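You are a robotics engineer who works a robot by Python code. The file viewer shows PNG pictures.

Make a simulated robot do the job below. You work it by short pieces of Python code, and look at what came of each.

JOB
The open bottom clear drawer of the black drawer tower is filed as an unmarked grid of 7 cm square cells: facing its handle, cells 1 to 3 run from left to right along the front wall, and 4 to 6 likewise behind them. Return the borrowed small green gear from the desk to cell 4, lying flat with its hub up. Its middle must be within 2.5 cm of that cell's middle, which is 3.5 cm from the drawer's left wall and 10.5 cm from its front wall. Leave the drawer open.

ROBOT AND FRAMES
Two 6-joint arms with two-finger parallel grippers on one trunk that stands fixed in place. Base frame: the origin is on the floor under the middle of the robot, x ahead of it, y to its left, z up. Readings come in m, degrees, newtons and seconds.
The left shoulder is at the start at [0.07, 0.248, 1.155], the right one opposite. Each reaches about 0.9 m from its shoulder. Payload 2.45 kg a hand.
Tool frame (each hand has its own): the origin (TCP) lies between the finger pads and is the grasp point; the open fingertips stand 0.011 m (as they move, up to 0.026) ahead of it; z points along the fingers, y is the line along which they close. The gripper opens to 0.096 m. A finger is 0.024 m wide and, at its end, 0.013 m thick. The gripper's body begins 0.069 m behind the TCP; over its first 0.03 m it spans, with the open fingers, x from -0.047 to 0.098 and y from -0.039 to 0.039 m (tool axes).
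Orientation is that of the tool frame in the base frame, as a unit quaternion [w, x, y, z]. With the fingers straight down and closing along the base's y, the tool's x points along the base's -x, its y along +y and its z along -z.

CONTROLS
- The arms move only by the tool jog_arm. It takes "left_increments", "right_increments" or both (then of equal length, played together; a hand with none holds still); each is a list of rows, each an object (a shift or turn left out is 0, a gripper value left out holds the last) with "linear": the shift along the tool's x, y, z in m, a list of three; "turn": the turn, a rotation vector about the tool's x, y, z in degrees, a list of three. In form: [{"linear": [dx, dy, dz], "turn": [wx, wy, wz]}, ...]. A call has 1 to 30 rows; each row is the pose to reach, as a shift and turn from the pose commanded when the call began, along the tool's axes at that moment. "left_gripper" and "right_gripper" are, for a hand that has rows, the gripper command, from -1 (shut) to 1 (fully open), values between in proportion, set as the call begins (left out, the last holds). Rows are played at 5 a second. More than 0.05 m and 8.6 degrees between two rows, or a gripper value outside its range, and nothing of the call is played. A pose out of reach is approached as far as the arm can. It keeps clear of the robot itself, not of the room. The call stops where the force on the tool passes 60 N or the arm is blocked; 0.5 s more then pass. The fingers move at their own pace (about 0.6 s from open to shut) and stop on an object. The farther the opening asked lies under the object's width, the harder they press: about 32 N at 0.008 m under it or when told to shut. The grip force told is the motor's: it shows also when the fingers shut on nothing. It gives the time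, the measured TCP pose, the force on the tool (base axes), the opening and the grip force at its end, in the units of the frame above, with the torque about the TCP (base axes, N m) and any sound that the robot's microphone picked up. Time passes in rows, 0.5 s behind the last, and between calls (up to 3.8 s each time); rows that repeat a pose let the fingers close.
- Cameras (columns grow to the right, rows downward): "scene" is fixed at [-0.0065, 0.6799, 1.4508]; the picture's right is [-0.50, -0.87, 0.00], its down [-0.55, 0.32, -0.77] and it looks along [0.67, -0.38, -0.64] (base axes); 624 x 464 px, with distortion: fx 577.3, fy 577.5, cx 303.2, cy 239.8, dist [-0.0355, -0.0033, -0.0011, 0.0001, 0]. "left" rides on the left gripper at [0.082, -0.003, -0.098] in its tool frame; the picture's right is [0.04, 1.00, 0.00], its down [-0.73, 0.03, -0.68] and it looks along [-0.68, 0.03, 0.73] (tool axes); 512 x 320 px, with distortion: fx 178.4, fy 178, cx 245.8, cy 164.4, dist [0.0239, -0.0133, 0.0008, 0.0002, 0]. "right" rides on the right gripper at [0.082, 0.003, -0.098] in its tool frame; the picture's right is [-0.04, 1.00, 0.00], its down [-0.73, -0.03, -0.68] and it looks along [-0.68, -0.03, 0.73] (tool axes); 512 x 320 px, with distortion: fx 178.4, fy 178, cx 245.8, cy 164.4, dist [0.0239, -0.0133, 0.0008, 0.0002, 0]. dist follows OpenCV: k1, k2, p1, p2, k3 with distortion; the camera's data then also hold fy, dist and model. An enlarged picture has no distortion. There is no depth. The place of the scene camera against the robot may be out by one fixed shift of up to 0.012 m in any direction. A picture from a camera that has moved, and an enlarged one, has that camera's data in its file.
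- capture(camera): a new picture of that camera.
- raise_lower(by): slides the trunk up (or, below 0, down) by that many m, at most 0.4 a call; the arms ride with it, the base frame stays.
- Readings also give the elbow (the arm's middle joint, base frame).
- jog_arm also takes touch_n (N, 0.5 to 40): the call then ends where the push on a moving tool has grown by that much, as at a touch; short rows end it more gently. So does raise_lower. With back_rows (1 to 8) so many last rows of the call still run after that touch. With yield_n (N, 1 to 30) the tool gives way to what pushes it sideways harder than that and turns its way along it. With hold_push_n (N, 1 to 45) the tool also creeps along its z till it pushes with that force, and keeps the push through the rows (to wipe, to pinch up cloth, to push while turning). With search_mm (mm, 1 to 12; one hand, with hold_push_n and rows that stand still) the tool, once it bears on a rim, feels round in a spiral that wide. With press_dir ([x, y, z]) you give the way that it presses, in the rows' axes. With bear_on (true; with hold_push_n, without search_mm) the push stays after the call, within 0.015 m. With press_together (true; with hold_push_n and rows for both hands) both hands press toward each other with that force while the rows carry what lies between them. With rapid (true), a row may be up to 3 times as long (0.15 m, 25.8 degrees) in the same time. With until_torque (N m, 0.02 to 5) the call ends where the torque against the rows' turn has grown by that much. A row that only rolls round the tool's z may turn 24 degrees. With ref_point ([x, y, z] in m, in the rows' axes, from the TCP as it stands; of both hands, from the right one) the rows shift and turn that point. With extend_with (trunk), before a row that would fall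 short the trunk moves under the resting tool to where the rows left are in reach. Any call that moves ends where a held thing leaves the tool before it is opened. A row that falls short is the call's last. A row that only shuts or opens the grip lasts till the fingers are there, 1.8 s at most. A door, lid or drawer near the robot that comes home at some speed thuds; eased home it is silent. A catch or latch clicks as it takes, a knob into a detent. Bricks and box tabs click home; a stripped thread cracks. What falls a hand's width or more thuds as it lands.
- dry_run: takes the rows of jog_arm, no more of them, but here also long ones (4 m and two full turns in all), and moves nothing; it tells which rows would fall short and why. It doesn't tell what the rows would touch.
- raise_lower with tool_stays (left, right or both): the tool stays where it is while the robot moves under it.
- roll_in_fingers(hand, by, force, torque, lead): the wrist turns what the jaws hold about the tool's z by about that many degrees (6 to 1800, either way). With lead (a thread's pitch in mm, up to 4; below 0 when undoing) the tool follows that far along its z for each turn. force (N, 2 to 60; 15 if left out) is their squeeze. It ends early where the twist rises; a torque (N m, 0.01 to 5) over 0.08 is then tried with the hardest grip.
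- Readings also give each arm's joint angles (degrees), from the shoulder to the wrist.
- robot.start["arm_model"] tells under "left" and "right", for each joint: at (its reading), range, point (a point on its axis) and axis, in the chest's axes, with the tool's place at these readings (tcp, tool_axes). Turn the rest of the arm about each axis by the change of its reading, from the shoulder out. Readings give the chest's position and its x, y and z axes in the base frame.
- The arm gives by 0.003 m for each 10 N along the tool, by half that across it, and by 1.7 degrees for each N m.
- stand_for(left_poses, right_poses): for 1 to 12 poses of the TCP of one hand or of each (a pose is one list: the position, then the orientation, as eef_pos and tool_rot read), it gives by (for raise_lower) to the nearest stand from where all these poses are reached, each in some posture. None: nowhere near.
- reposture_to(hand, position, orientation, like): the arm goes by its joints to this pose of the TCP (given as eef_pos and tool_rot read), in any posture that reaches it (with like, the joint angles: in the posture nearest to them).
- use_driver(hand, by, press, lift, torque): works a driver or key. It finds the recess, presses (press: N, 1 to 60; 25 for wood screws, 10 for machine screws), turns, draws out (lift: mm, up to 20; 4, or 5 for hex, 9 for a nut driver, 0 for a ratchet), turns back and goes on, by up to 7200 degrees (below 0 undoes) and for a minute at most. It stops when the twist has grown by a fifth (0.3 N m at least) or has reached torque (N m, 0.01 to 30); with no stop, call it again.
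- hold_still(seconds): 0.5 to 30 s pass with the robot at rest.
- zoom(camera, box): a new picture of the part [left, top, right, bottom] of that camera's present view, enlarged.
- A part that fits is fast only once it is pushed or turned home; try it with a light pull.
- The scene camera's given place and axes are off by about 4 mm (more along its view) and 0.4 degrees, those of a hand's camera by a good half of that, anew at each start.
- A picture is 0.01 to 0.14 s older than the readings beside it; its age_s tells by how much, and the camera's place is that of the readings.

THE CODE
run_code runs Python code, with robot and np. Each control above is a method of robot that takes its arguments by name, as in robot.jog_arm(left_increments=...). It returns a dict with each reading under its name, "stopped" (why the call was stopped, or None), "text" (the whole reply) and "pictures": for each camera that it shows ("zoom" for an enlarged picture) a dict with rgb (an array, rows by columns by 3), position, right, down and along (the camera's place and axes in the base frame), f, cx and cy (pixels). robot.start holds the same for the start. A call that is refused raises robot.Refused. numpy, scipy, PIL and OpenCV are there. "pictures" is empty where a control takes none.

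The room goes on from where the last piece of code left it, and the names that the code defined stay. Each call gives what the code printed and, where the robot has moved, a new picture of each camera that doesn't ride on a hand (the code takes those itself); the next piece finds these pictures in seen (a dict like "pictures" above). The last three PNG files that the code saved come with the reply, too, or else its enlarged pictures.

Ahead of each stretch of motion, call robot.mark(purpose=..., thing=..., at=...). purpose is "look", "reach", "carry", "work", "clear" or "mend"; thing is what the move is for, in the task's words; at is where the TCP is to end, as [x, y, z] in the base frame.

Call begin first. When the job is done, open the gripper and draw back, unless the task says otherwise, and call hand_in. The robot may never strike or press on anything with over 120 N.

Request:
begin()

```text
The code runs in /workdir/runs/start0.
time: 0.0
left_eef_pos: [0.6813, 0.2485, 1.0662]
left_tool_rot: [0.0, 0.0, 1.0, -0.001]
left_ft_force: [-0.1, -0.1, -0.3]
left_wrist_torque: [0.02, -0.04, -0.03]
left_finger_gap: 0.0959
left_finger_force: 0.0
left_joint angles: [130.2, 0.0, 0.0, 64.3, 0.0, -65.7, 0.0]
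left_elbow: [0.3752, 0.2504, 1.3749]
right_eef_pos: [0.6795, -0.2479, 1.0106]
right_tool_rot: [0.0, 0.001, 1.0, 0.0]
right_ft_force: [0.4, -1.2, 0.6]
right_wrist_torque: [0.01, -0.02, -0.01]
right_finger_gap: 0.096
right_finger_force: 0.0
right_joint angles: [126.3, 0.0, 0.0, 67.2, 0.0, -58.9, 0.0]
right_elbow: [0.3926, -0.2508, 1.3531]
trunk travel left (down, up): [-0.64, 0.2]
chest position: [0.0054, -0.0013, 1.1557]
chest axes: [[1.0, 0.0, -0.0049], [0.0, 1.0, 0.0], [0.0049, 0.0, 1.0]]
at 0 s; pictures: scene
```

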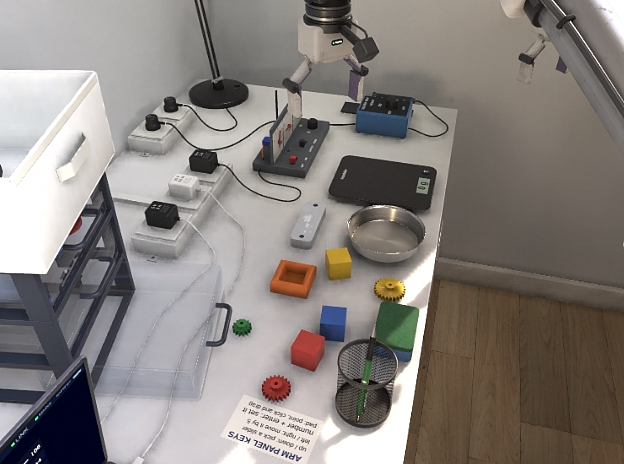

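```python
from PIL import Image
import cv2, json
print(robot.start.keys())
print(robot.start['arm_model'])
for c in ['left','right']:
    r=robot.capture(camera=c); p=r['pictures'][c]
    print({k:v for k,v in p.items() if k!='rgb'})
    Image.fromarray(p['rgb']).resize((1024,640),Image.LANCZOS).save(c+'0.png')
    globals()['P'+c+'0']=p
S0=robot.start['pictures']['scene']
print({k:v for k,v in S0.items() if k!='rgb'})
r=robot.zoom(camera='scene',box=[20,220,300,430]); Z0=r['pictures']['zoom']
print({k:v for k,v in Z0.items() if k!='rgb'}, Z0['rgb'].shape)
Image.fromarray(Z0['rgb']).save('z0.png')
```

```text
dict_keys(['stopped', 'text', 'time', 'left_eef_pos', 'left_tool_rot', 'left_ft_force', 'left_wrist_torque', 'left_finger_gap', 'left_finger_force', 'left_joint angles', 'left_elbow', 'right_eef_pos', 'right_tool_rot', 'right_ft_force', 'right_wrist_torque', 'right_finger_gap', 'right_finger_force', 'right_joint angles', 'right_elbow', 'trunk travel left (down, up)', 'chest position', 'chest axes', 'pictures', 'arm_model'])
{'left': {'at': [130.22, 0.0, 0.0, 64.26, -0.01, -65.7, 0.02], 'range': [[-66.0, 170.0], [-23.0, 147.0], [0.0, 0.0], [2.0, 144.0], [-164.0, 164.0], [-115.0, 115.0], [-172.0, 172.0]], 'point': [[0.0643, 0.1759, 0.0006], [0.0643, 0.2482, 0.0006], [0.15, 0.2482, 0.0738], [0.3702, 0.2482, 0.2211], [0.4738, 0.2482, 0.2094], [0.6675, 0.2482, 0.1241], [0.668, 0.2482, 0.0691]], 'axis': [[0.0, -1.0, 0.0], [-0.6495, 0.0, 0.7603], [0.0, 0.0, 0.0], [0.0, 1.0, 0.0], [-0.9153, 0.0, 0.4028], [-0.0001, -1.0, -0.0003], [-0.0097, -0.0003, 1.0]], 'slides': [False, False, False, False, False, False, False], 'tcp': [0.6695, 0.2483, -0.0825], 'tool_axes': [[-1.0, -0.0002, -0.0097], [-0.0002, 1.0, 0.0003], [0.0097, 0.0003, -1.0]]}, 'right': {'at': [126.33, 0.0, 0.0, 67.21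, 0.0, -58.89, 0.0], 'range': [[-66.0, 170.0], [-23.0, 147.0], [0.0, 0.0], [2.0, 144.0], [-164.0, 164.0], [-115.0, 115.0], [-172.0, 172.0]], 'point': [[0.0643, -0.1759, 0.0006], [0.0643, -0.2483, 0.0006], [0.1548, -0.2483, 0.0678], [0.3845, -0.2483, 0.1998], [0.4859, -0.2483, 0.1758], [0.6681, -0.2483, 0.068], [0.6686, -0.2483, 0.013]], 'axis': [[0.0, -1.0, 0.0], [0.5964, 0.0, -0.8027], [0.0, 0.0, 0.0], [0.0001, 1.0, 0.0001], [0.8607, 0.0, -0.5091], [0.0, -1.0, 0.0], [0.0088, 0.0, -1.0]], 'slides': [False, False, False, False, False, False, False], 'tcp': [0.6699, -0.2483, -0.1386], 'tool_axes': [[-1.0, 0.0, -0.0088], [0.0, 1.0, 0.0], [0.0088, 0.0, -1.0]]}}
{'position': array([0.5982, 0.2448, 1.1634]), 'right': array([-3.890e-02,  9.993e-01,  9.000e-04]), 'down': array([0.7341, 0.0279, 0.6786]), 'along': array([ 0.678 ,  0.027 , -0.7346]), 'f': 178.4, 'cx': 245.8, 'cy': 164.4, 'fy': 178.0, 'dist': array([ 0.0239, -0.0133,  0.0008,  0.0002,  0.    ]), 'model': 'radial', 'age_s': 0.036}
{'position': array([ 0.5987, -0.2452,  1.1073]), 'right': array([0.0418, 0.9991, 0.001 ]), 'down': array([ 0.7338, -0.0314,  0.6787]), 'along': array([ 0.6782, -0.0276, -0.7345]), 'f': 178.4, 'cx': 245.8, 'cy': 164.4, 'fy': 178.0, 'dist': array([ 0.0239, -0.0133,  0.0008,  0.0002,  0.    ]), 'model': 'radial', 'age_s': 0.037}
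{'position': array([-0.0065,  0.6799,  1.4508]), 'right': array([-0.4976, -0.8674,  0.    ]), 'down': array([-0.5525,  0.3169, -0.7709]), 'along': array([ 0.6687, -0.3836, -0.6369]), 'f': 577.3, 'cx': 303.2, 'cy': 239.8, 'fy': 577.5, 'dist': array([-0.0355, -0.0033, -0.0011,  0.0001,  0.    ]), 'model': 'radial', 'age_s': 0.042}
{'position': array([-0.0065,  0.6799,  1.4508]), 'right': array([-0.4976, -0.8674,  0.    ]), 'down': array([-0.5525,  0.3169, -0.7709]), 'along': array([ 0.6687, -0.3836, -0.6369]), 'f': 1243.1, 'cx': 624.6, 'cy': 42.6, 'age_s': 0.042} (458, 624, 3)
at 0 s; pictures: left0.png, right0.png, z0.png
```

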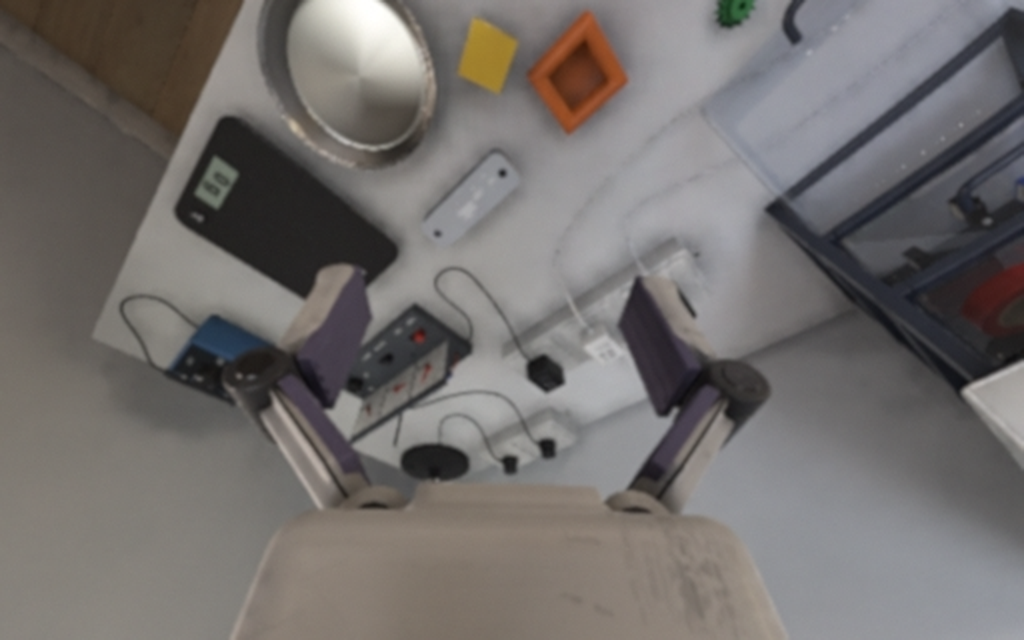

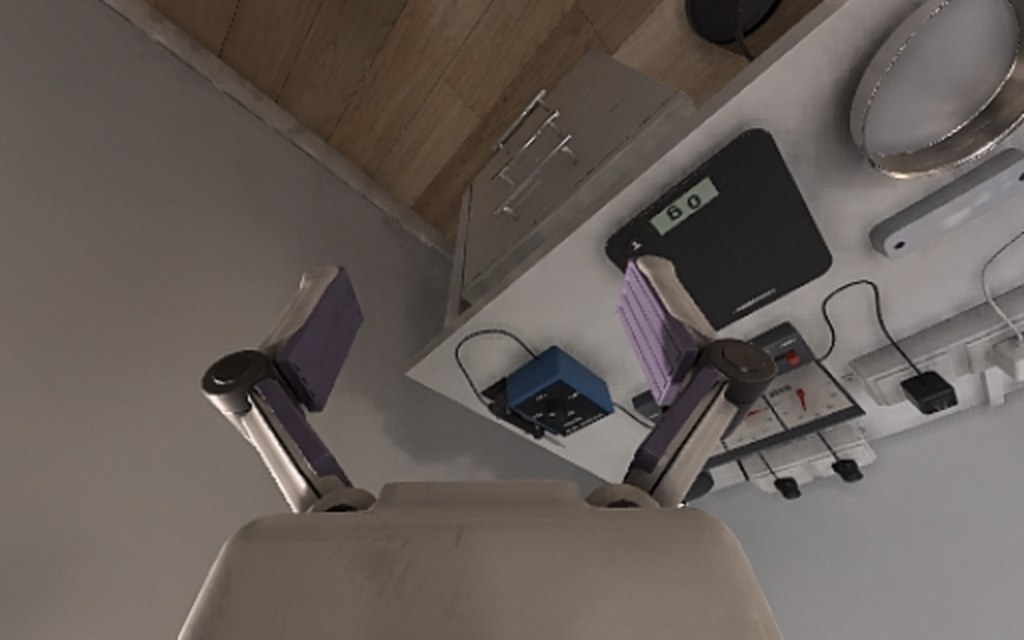

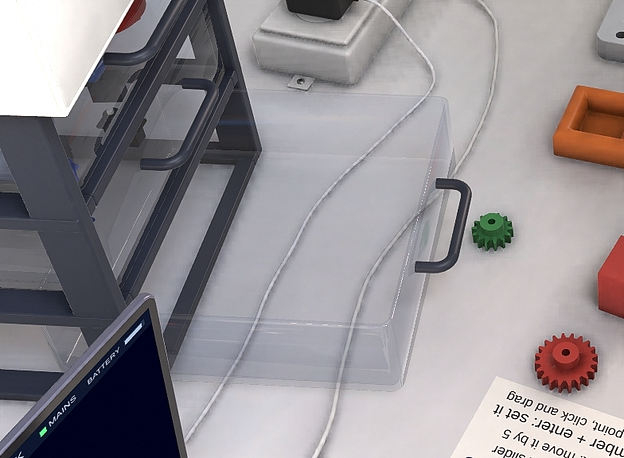

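```python
def zoom(cam,box,name,scale=1.5):
    r=robot.zoom(camera=cam,box=box); p=r['pictures']['zoom']
    im=Image.fromarray(p['rgb']); 
    if scale!=1: im=im.resize((int(im.width*scale),int(im.height*scale)),Image.LANCZOS)
    im.save(name+'.png'); print(name,p['rgb'].shape,p['f'],p['cx'],p['cy'])
    p=dict(p); p['s']=scale
    return p
Z1=zoom('scene',[190,290,290,365],'z1',2)
Z2=zoom('scene',[60,245,260,405],'z2',2)
Z3=zoom('left',[330,0,512,130],'z3',2)
```

```text
z1 (458, 624, 3) 3506.4 697.1 -304.9
z2 (458, 624, 3) 1635.0 721.1 -14.7
z3 (320, 512, 3) 377.7 -148.1 392.3
at 0 s; pictures: z1.png, z2.png, z3.png
```

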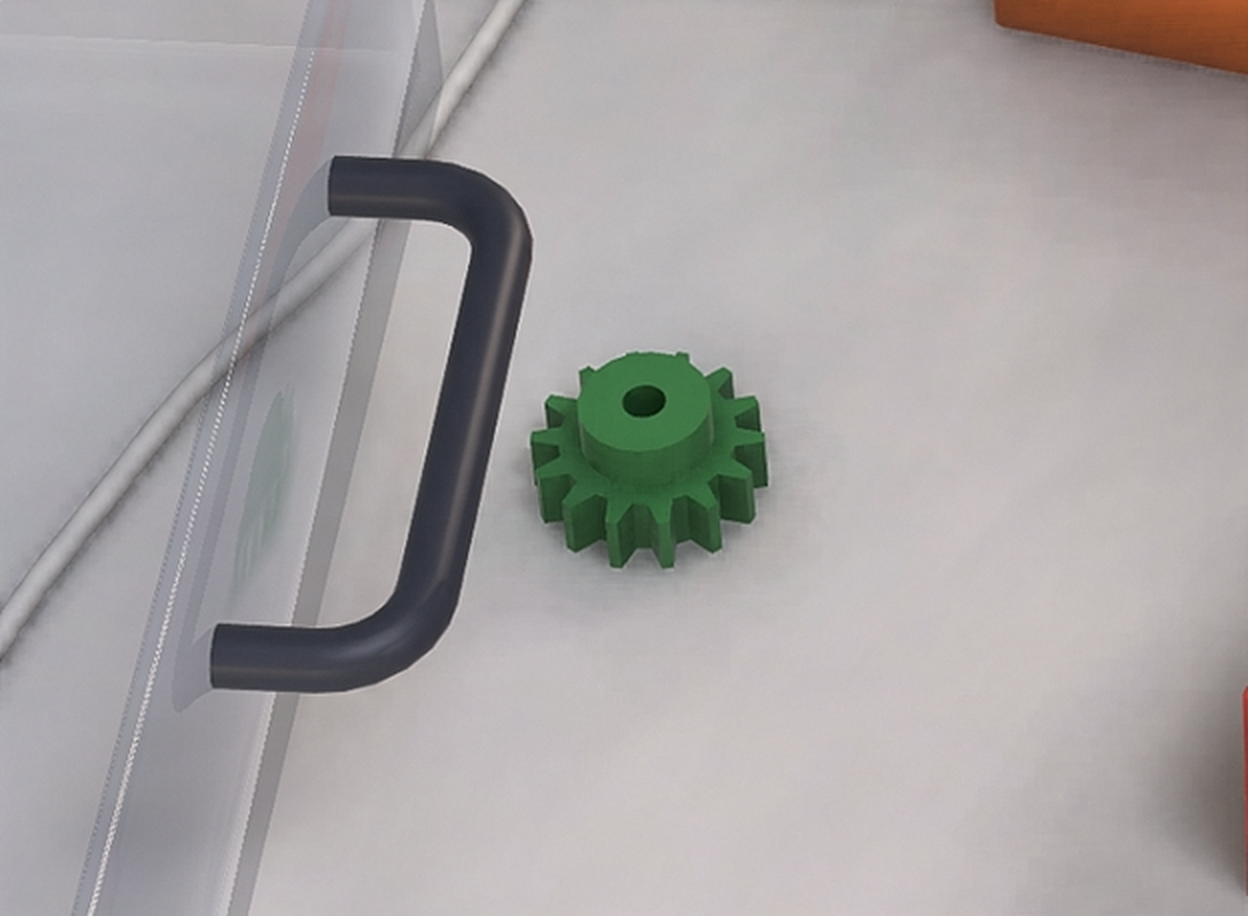

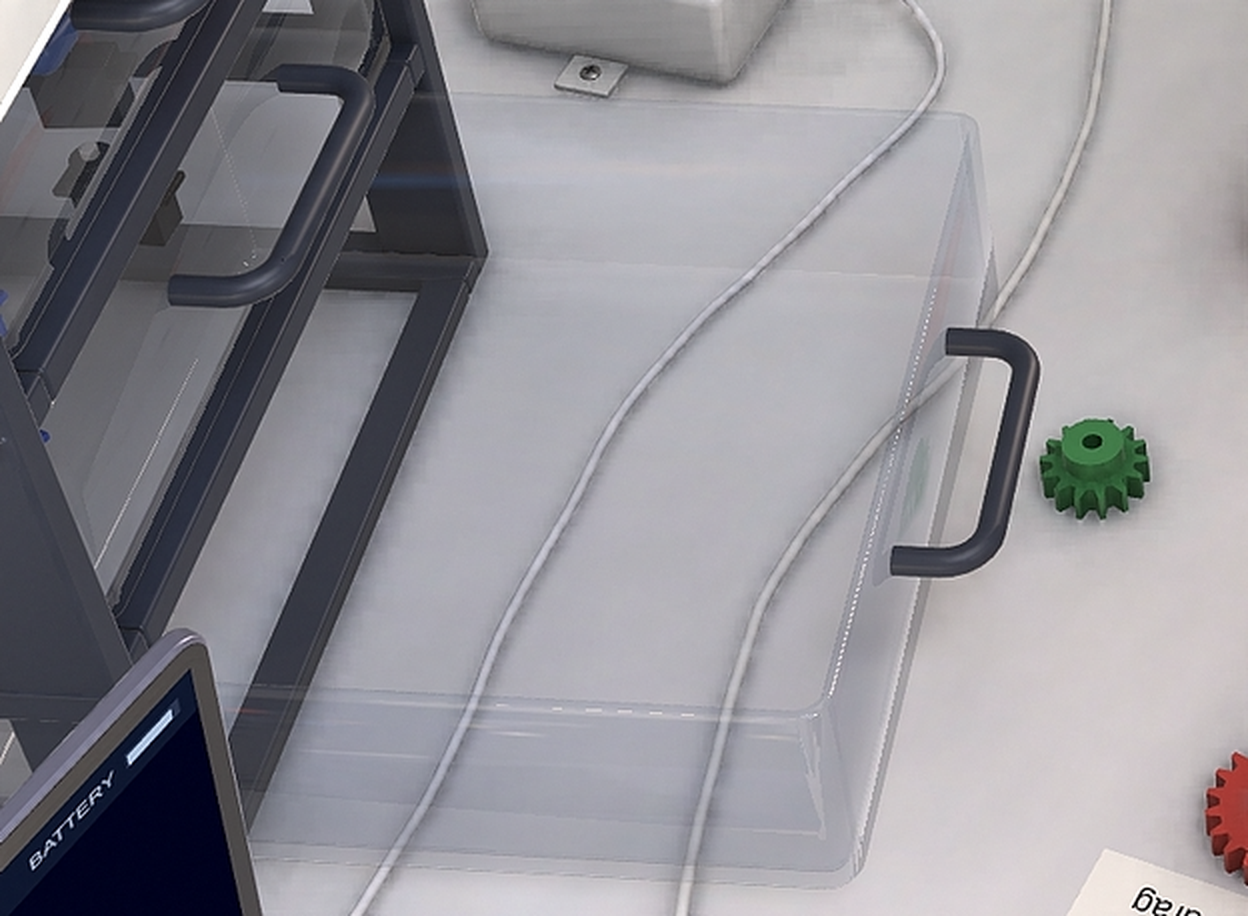

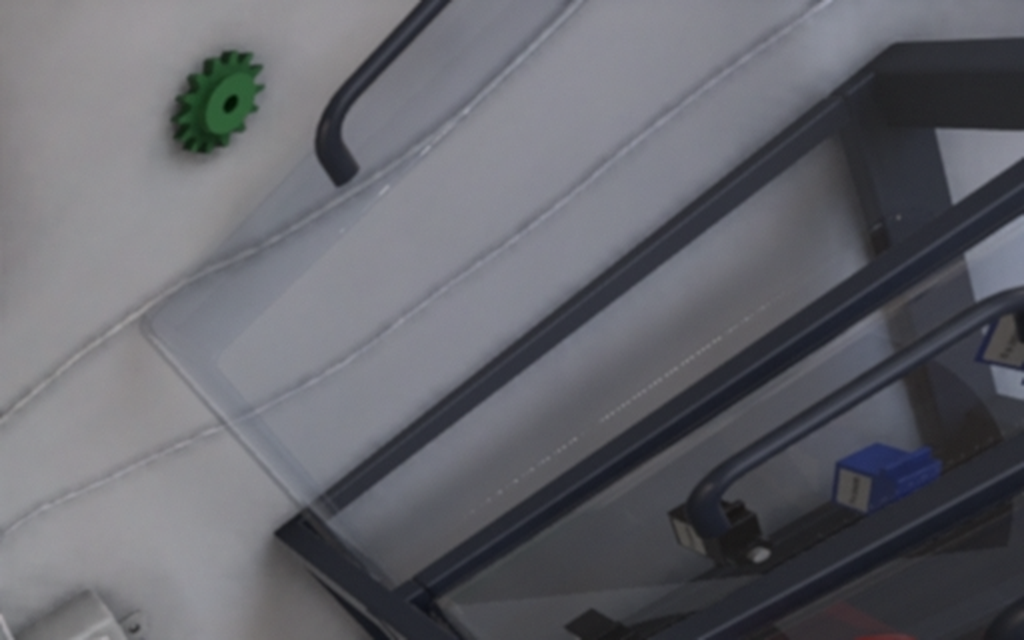

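```python
def ray(p,u,v):
    s=p.get('s',1)
    u=(u+0.5)/s-0.5; v=(v+0.5)/s-0.5
    fx=p['f']; fy=p.get('fy',fx)
    if 'dist' in p:
        K=np.array([[fx,0,p['cx']],[0,fy,p['cy']],[0,0,1]])
        x,y=cv2.undistortPoints(np.array([[[u,v]]],float),K,np.array(p['dist'],float))[0,0]
    else:
        x=(u-p['cx'])/fx; y=(v-p['cy'])/fy
    d=np.array(p['right'])*x+np.array(p['down'])*y+np.array(p['along'])
    return np.array(p['position']),d/np.linalg.norm(d)
def tri(*rs):
    A=np.zeros((3,3));b=np.zeros(3)
    for o,d in rs:
        M=np.eye(3)-np.outer(d,d);A+=M;b+=M@o
    X=np.linalg.solve(A,b)
    return X,[round(float(np.linalg.norm(np.cross(X-o,d))),4) for o,d in rs]
def onz(r,z):
    o,d=r; return o+d*(z-o[2])/d[2]
def proj(p,X):
    X=np.array(X)-p['position']
    x=X@p['right']/(X@p['along']);y=X@p['down']/(X@p['along'])
    if 'dist' in p:
        k1,k2,p1,p2,k3=p['dist'];r2=x*x+y*y
        x,y=x*(1+k1*r2+k2*r2*r2)+2*p1*x*y+p2*(r2+2*x*x),y*(1+k1*r2+k2*r2*r2)+p1*(r2+2*y*y)+2*p2*x*y
    s=p.get('s',1)
    return np.array([(x*p['f']+p['cx']+.5)*s-.5,(y*p.get('fy',p['f'])+p['cy']+.5)*s-.5])
np.set_printoptions(precision=4,suppress=True)
print('bore',tri(ray(Z1,644,401),ray(Z3,231,103)))
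print('handle far root',tri(ray(Z1,331,186),ray(Z3,347,177)))
print('tower foot far',tri(ray(Z2,487,256),ray(Z3,276,533)))
print('drawer far top corner',tri(ray(Z2,975,117),ray(Z3,218,358)))
print('drawer far bot corner',tri(ray(Z2,997,275),ray(Z3,142,322)))
L0=dict(Pleft0);L0['s']=2; R0=dict(Pright0);R0['s']=2
print('desk corner',tri(ray(S0,457,109),ray(L0,93,336),ray(R0,406,374)))
print('remote hole',tri(ray(S0,301,238),ray(L0,503,173)))
print('remote hole2',tri(ray(S0,315,205),ray(L0,438,233),ray(R0,900,245)))
print('screw',tri(ray(Z2,591,72),ray(Z3,131,627)))
Z4=zoom('scene',[0,50,240,230],'z4',2)
Z5=zoom('scene',[0,200,260,464],'z5',2)
Z6=zoom('left',[330,0,512,260],'z6',2)
```

```text
bore (array([0.5928, 0.4538, 0.756 ]), [0.0027, 0.0027])
handle far root (array([0.6116, 0.4864, 0.7974]), [0.0031, 0.0031])
tower foot far (array([0.7702, 0.5787, 0.743 ]), [0.0051, 0.0051])
drawer far top corner (array([0.6673, 0.4519, 0.8228]), [0.0039, 0.0039])
drawer far bot corner (array([0.6684, 0.4503, 0.7566]), [0.0033, 0.0033])
desk corner (array([ 1.0392, -0.4046,  0.7265]), [0.0049, 0.0019, 0.0033])
remote hole (array([0.7383, 0.2607, 0.7504]), [0.003, 0.003])
remote hole2 (array([0.8113, 0.1861, 0.7581]), [0.0042, 0.0013, 0.003])
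screw (array([0.8355, 0.5225, 0.7431]), [0.0037, 0.0037])
z4 (458, 624, 3) 1450.7 777.7 482.8
z5 (458, 624, 3) 986.1 566.4 68.3
z6 (320, 512, 3) 201.2 129.8 208.9
at 0 s; pictures: z4.png, z5.png, z6.png
```

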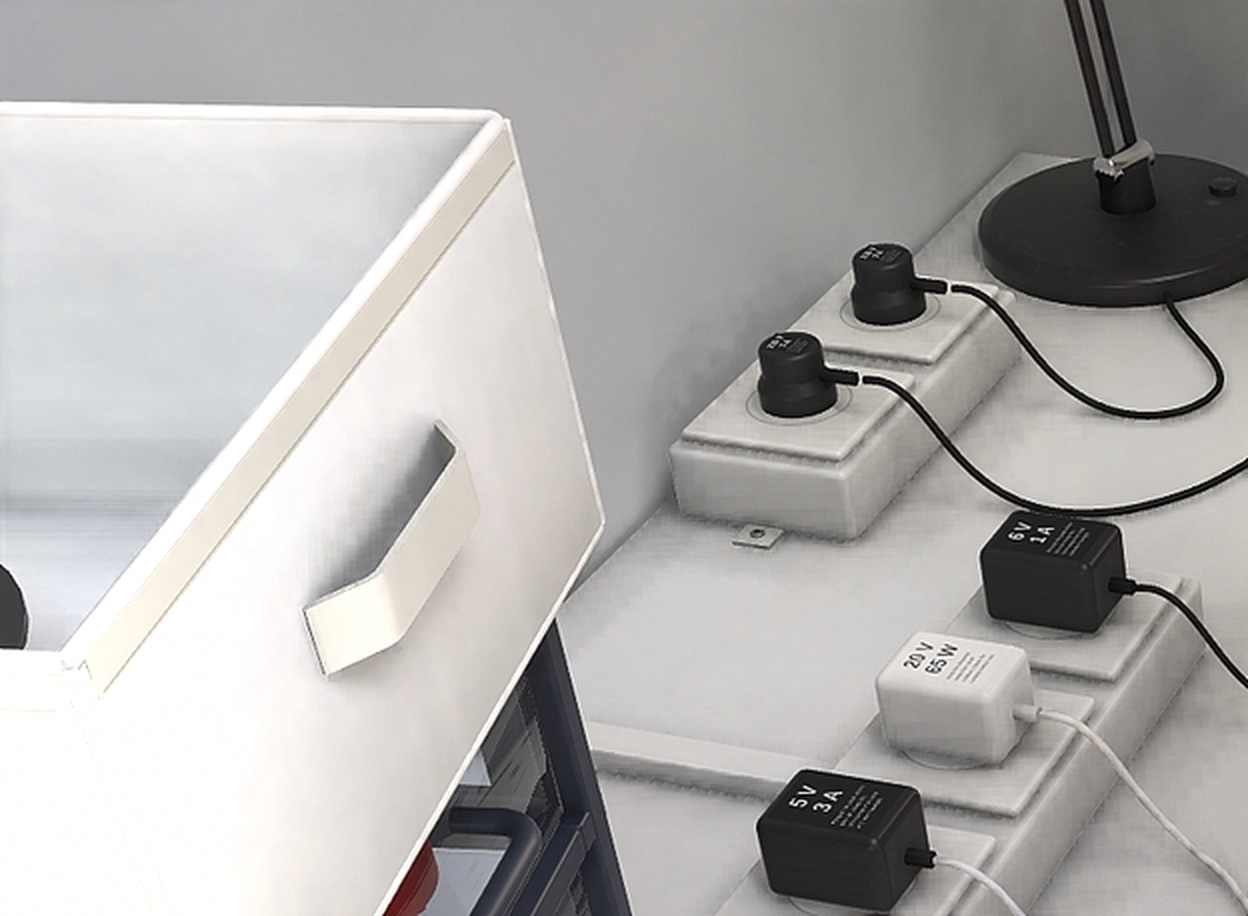

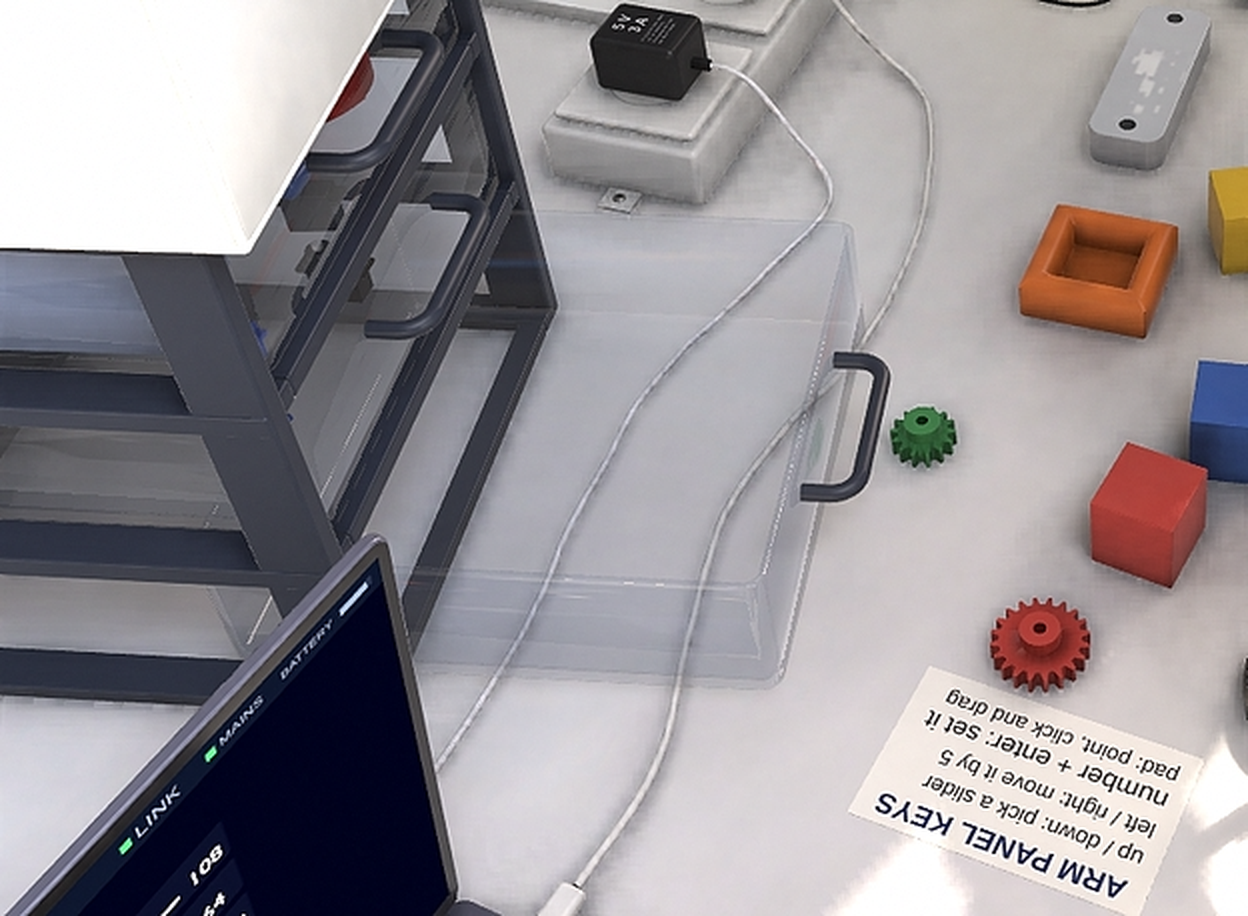

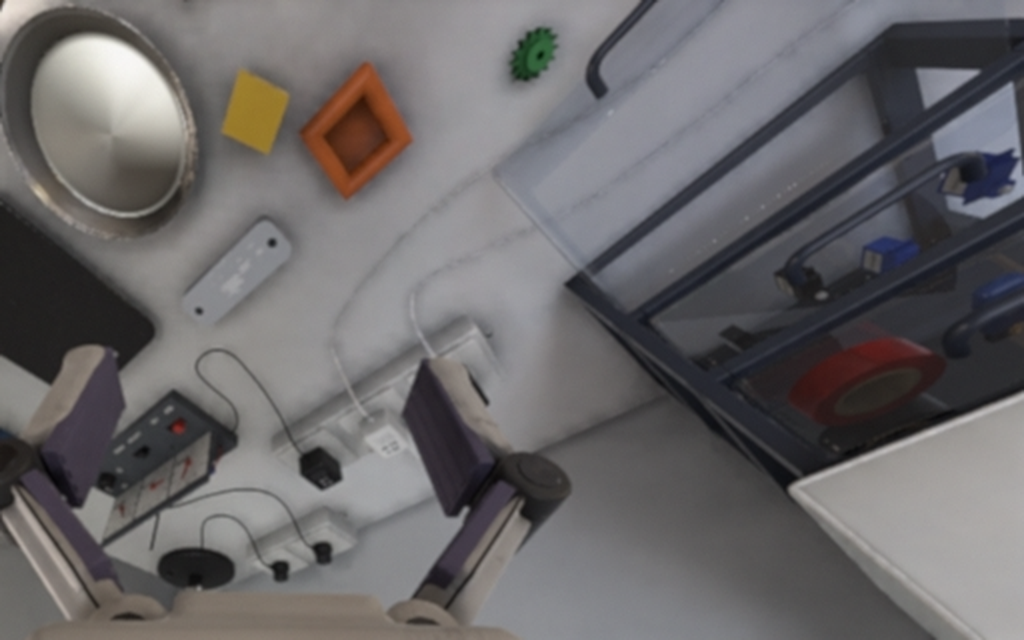

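```python
print('box bottom far corner',tri(ray(Z4,603,524),ray(Z6,790,488)))
print('handle2 far root',tri(ray(Z2,278,78),ray(Z3,712,530)))
print('handle2 near root',tri(ray(Z2,170,291),ray(Z6,975,172)))
for z in [0.735,0.74,0.745]:
    print(z,'foot far',onz(ray(Z2,487,256),z),onz(ray(Z3,276,533),z),'foot near',onz(ray(Z3,893,44),z))
for z in [0.81,0.82,0.83]:
    print(z,'top: far corner',onz(ray(Z2,975,115),z),'far rear',onz(ray(Z2,440,93),z),'near corner',onz(ray(Z2,828,716),z),'near rear',onz(ray(Z2,230,683),z))
for z in [0.745,0.75,0.755]:
    print(z,'bot: far',onz(ray(Z2,997,275),z),'near',onz(ray(Z2,862,888),z),'near rear',onz(ray(Z2,255,860),z))
Z7=zoom('scene',[270,0,400,130],'z7',2)
Z8=zoom('scene',[150,340,230,410],'z8',2)
Z9=zoom('scene',[170,250,250,310],'z9',2)
```

```text
box bottom far corner (array([0.7702, 0.5563, 1.0164]), [0.0051, 0.0051])
handle2 far root (array([0.7031, 0.6263, 0.8879]), [0.0038, 0.0038])
handle2 near root (array([0.6348, 0.6689, 0.8885]), [0.0023, 0.0023])
0.735 foot far [0.7723 0.5757 0.735 ] [0.7782 0.59   0.735 ] foot near [0.5665 0.7262 0.735 ]
0.74 foot far [0.7668 0.5764 0.74  ] [0.7761 0.586  0.74  ] foot near [0.5669 0.7206 0.74  ]
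0.745 foot far [0.7614 0.5772 0.745 ] [0.774 0.582 0.745] foot near [0.5673 0.715  0.745 ]
0.81 top: far corner [0.677  0.4453 0.81  ] far rear [0.7643 0.578  0.81  ] near corner [0.4954 0.5629 0.81  ] near rear [0.5771 0.6855 0.81  ]
0.82 top: far corner [0.6664 0.449  0.82  ] far rear [0.7523 0.5796 0.82  ] near corner [0.4876 0.5647 0.82  ] near rear [0.568  0.6854 0.82  ]
0.83 top: far corner [0.6557 0.4526 0.83  ] far rear [0.7403 0.5812 0.83  ] near corner [0.4797 0.5665 0.83  ] near rear [0.5589 0.6854 0.83  ]
0.745 bot: far [0.676  0.4449 0.745 ] near [0.4917 0.5635 0.745 ] near rear [0.5766 0.6946 0.745 ]
0.75 bot: far [0.6712 0.4466 0.75  ] near [0.4882 0.5643 0.75  ] near rear [0.5724 0.6945 0.75  ]
0.755 bot: far [0.6664 0.4482 0.755 ] near [0.4846 0.5651 0.755 ] near rear [0.5683 0.6944 0.755 ]
z7 (458, 624, 3) 2016.6 200.2 842.0
z8 (458, 624, 3) 3727.9 1046.5 -648.1
z9 (458, 624, 3) 4399.0 1023.4 -78.1
at 0 s; pictures: z7.png, z8.png, z9.png
```

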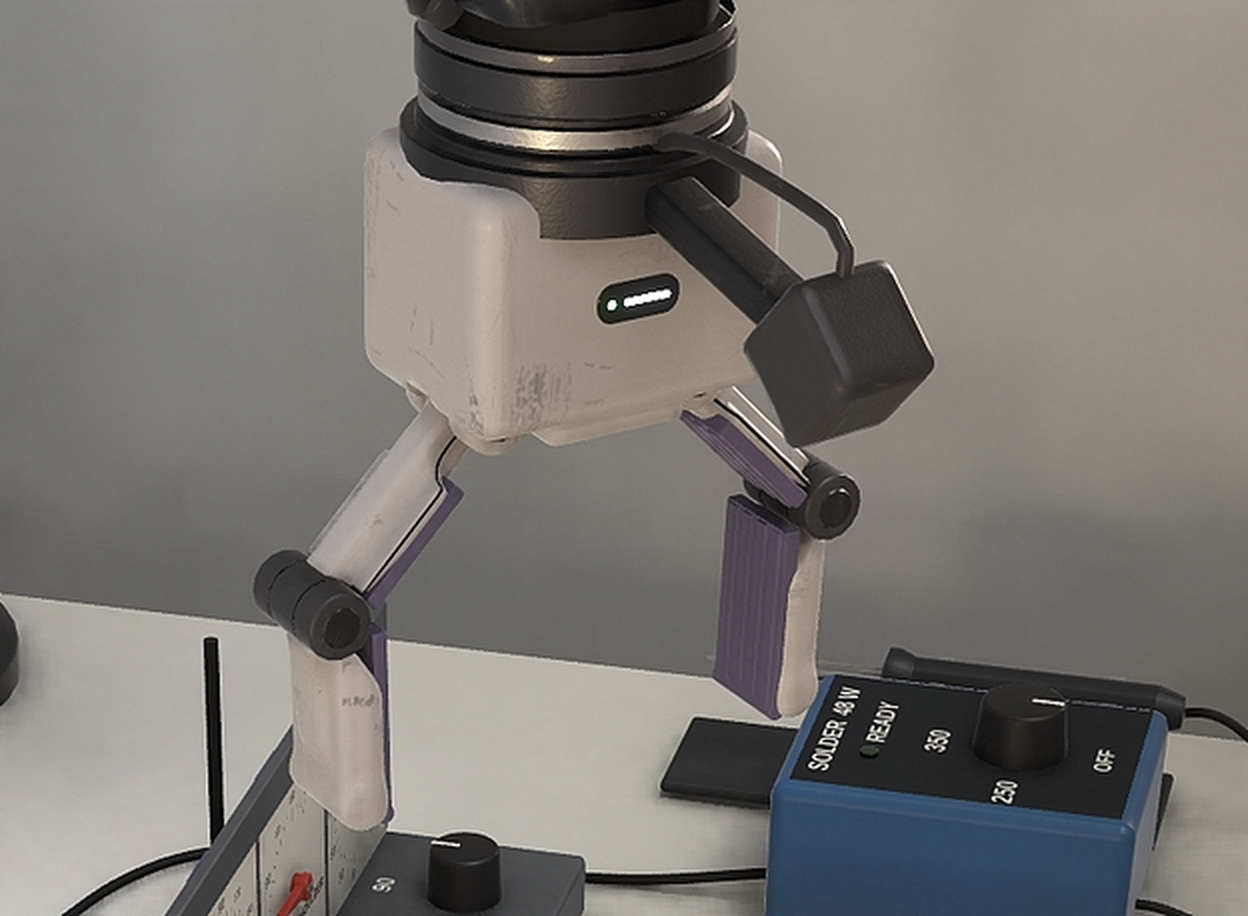

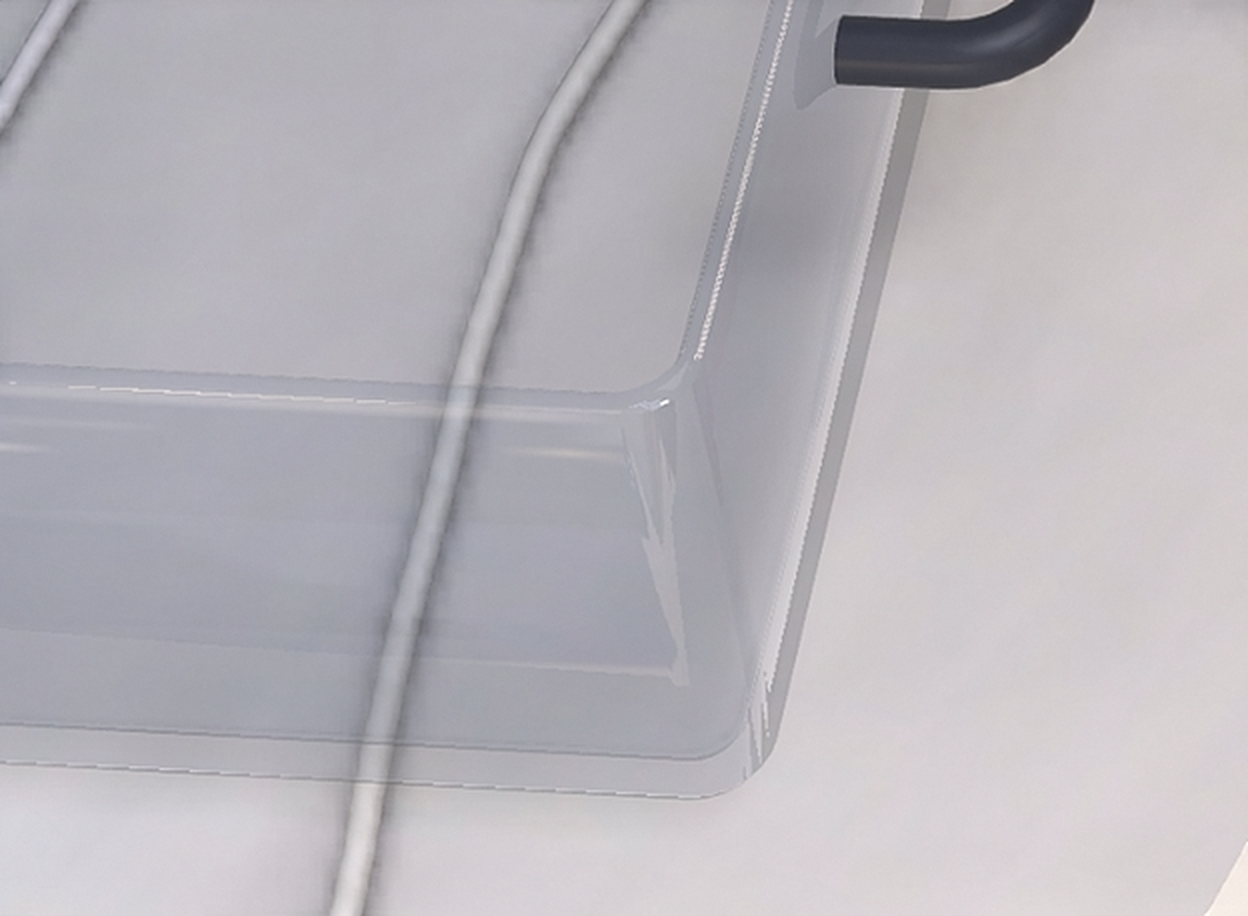

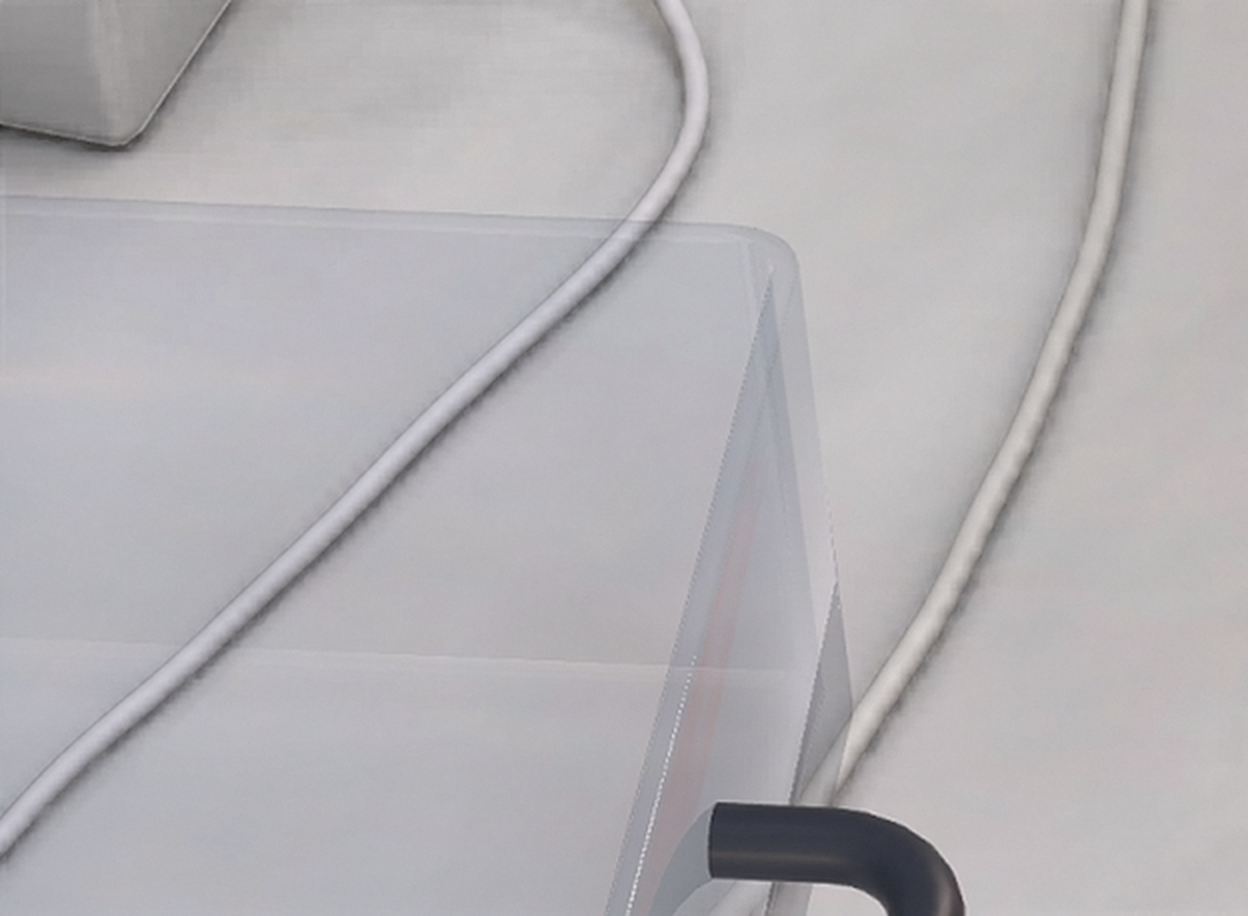

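```python
from scipy.spatial.transform import Rotation as Rot, Slerp
tcp0=np.array(robot.start['left_eef_pos'])
for sy in (-1,1):
    for sx in (-1,1):
        X=tcp0+[sx*0.012,sy*0.048,-0.011]; print(sx,sy,proj(Z7,X),proj(L0,X))
k1=tri(ray(Z7,340,625),ray(L0,738,381)); k2=tri(ray(Z7,835,508),ray(L0,257,368))
print('knuckles',k1[0]-tcp0,k1[1],k2[0]-tcp0,k2[1])
for z in (0.797,):
    print('handle',onz(ray(Z1,331,186),z),onz(ray(Z1,213,656),z),'outer',onz(ray(Z1,532,260),z),onz(ray(Z1,459,600),z))
print('bore',onz(ray(Z1,644,401),0.756))
print('laptop',onz(ray(Z5,455,890),0.75),[onz(ray(Z5,378,537),z) for z in (0.9,0.95,1.0)])
def q2R(q): return Rot.from_quat([q[1],q[2],q[3],q[0]])
def R2q(R):
    q=R.as_quat(); return [q[3],q[0],q[1],q[2]]
yaw=np.radians(56.6)
D=np.array([np.cos(yaw),np.sin(yaw),0]); Lf=np.array([-np.sin(yaw),np.cos(yaw),0]); U=np.array([0,0,1.])
def toolR(t):
    t=np.radians(t); z=D*np.sin(t)-U*np.cos(t); x=np.cross(Lf,z)
    return Rot.from_matrix(np.c_[x,Lf,z])
RG=toolR(17); zt=RG.as_matrix()[:,2]
gear=np.array([0.594,0.456,0.745])
pg=gear-zt*0.026; pre=pg-zt*0.11
def rows(p0,R0,poses):
    return [{'linear':R0.inv().apply(p-p0).tolist(),'turn':np.degrees((R0.inv()*R).as_rotvec()).tolist()} for p,R in poses]
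Rs=q2R(robot.start['left_tool_rot'])
sl=Slerp([0,1],Rot.concatenate([Rs,RG]))
def bez(P,s):
    P=[np.array(p,float) for p in P]
    while len(P)>1: P=[a*(1-s)+b*s for a,b in zip(P[:-1],P[1:])]
    return P[0]
N=13
ss=[(1-np.cos(np.pi*i/N))/2 for i in range(1,N+1)]
poses=[(bez([tcp0,pre-zt*0.09,pre],s),sl(s)) for s in ss]
rw=rows(tcp0,Rs,poses)
print(pre,pg)
print(robot.dry_run(left_increments=rw)['text'])
cell=np.array([0.587,0.628,0.765])-zt*0.026
print(robot.dry_run(left_increments=rows(tcp0,Rs,poses+[(pg,RG),(pre,RG),(cell-zt*0.09,RG),(cell,RG)]))['text'])
```

```text
-1 -1 [762.3198 683.5027] [358.734  265.9152]
1 -1 [702.61   642.1053] [371.6969 317.216 ]
-1 1 [383.2829 784.3765] [627.474  274.5841]
1 1 [328.0532 739.3535] [609.9034 324.0048]
knuckles [-0.0151  0.062   0.034 ] [0.0047, 0.0047] [ 0.0223 -0.0886  0.0078] [0.0007, 0.0007]
handle [0.6087 0.4848 0.797 ] [0.5436 0.528  0.797 ] outer [0.5839 0.4678 0.797 ] [0.5369 0.4988 0.797 ]
bore [0.5902 0.4522 0.756 ]
laptop [0.4668 0.7068 0.75  ] [array([0.5124, 0.6888, 0.9   ]), array([0.4653, 0.688 , 0.95  ]), array([0.4182, 0.6872, 1.    ])]
[0.5721 0.4228 0.8751] [0.5898 0.4497 0.7699]
every row is in reach
every row is in reach
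at 0 s; pictures: scene
```

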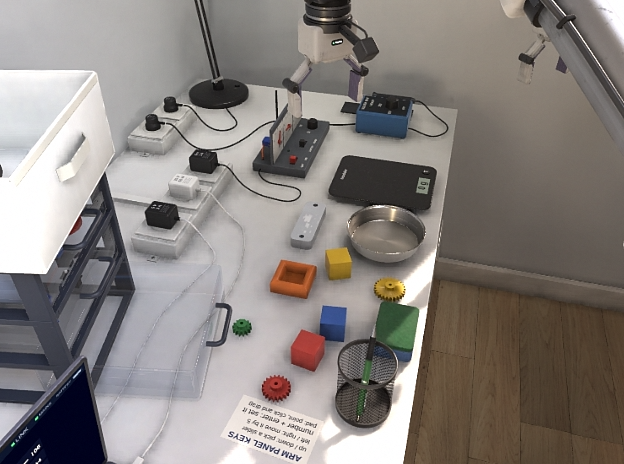

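```python
sh=-(0.003*S0['right']+0.0075*S0['down'])
def fix(p):
    p=dict(p); p['position']=np.array(S0['position'])+sh; return p
g,res=tri(ray(fix(Z1),644,401),ray(Z3,231,103)); print('bore',g,res)
print('foot',tri(ray(fix(Z2),487,256),ray(Z3,276,533)))
print('desk corner',tri(ray(fix(S0),457,109),ray(L0,93,336),ray(R0,406,374)))
print('cup',onz(ray(fix(S0),362,405),0.74),'pen',onz(ray(fix(S0),373,339),0.88))
gear=np.array([g[0],g[1],0.748]); pg=gear-zt*0.026; pre=pg-zt*0.10
poses=[(bez([tcp0,pre-zt*0.09,pre],s),sl(s)) for s in ss]
print(max(np.linalg.norm(a[0]-b[0]) for a,b in zip(poses[:-1],poses[1:])))
robot.mark(purpose='reach',thing='small green gear',at=pg.tolist())
r=robot.jog_arm(left_increments=rows(tcp0,Rs,poses),left_gripper=0.15)
print(r['text'])
cmdp,cmdR=pre.copy(),RG
def cap(cam,name,s=2):
    p=dict(robot.capture(camera=cam)['pictures'][cam]); p['s']=s
    im=Image.fromarray(p['rgb']); im.resize((im.width*s,im.height*s),Image.LANCZOS).save(name+'.png'); return p
L1=cap('left','l1')
u,v=proj(L1,g)/2
A1=zoom('left',[int(u-64),int(v-40),int(u+64),int(v+40)],'a1',2)
A2=zoom('left',[200,60,460,240],'a2',2)
```

```text
bore [0.5947 0.4527 0.7629] [0.0002, 0.0002]
foot (array([0.7712, 0.5776, 0.7487]), [0.0014, 0.0014])
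desk corner (array([ 1.0393, -0.4028,  0.7299]), [0.0009, 0.0011, 0.0007])
cup [0.3824 0.3619 0.74  ] pen [0.3837 0.3549 0.88  ]
0.03803541329548413
time: 3.6
left_eef_pos: [0.5723, 0.4213, 0.8697]
left_tool_rot: [0.131, -0.469, 0.87, 0.074]
left_ft_force: [0.6, 0.5, -0.7]
left_wrist_torque: [0.02, 0.01, 0.01]
left_finger_gap: 0.0555
left_finger_force: 0.1
left_joint angles: [126.2, 20.5, 0.0, 101.0, -69.3, -24.3, 103.1]
left_elbow: [0.3723, 0.3801, 1.3387]
right_eef_pos: [0.6796, -0.2477, 1.0109]
right_tool_rot: [0.0, 0.001, 1.0, 0.0]
right_ft_force: [0.0, -0.1, 0.1]
right_wrist_torque: [-0.01, 0.01, -0.01]
right_finger_gap: 0.096
right_finger_force: 0.1
right_joint angles: [126.2, 0.0, 0.0, 66.9, 0.0, -59.1, 0.0]
right_elbow: [0.3935, -0.2485, 1.3529]
left joints allow a turn about the tool's z of: [270.0, -70.0]
trunk travel left (down, up): [-0.64, 0.2]
chest position: [0.0046, 0.0008, 1.1558]
chest axes: [[1.0, 0.0, -0.0046], [0.0, 1.0, -0.0006], [0.0046, 0.0006, 1.0]]
a1 (320, 512, 3) 715.5 263.1 429.5
a2 (320, 512, 3) 316.9 106.3 186.2
at 4 s; pictures: scene, l1.png, a1.png, a2.png
```

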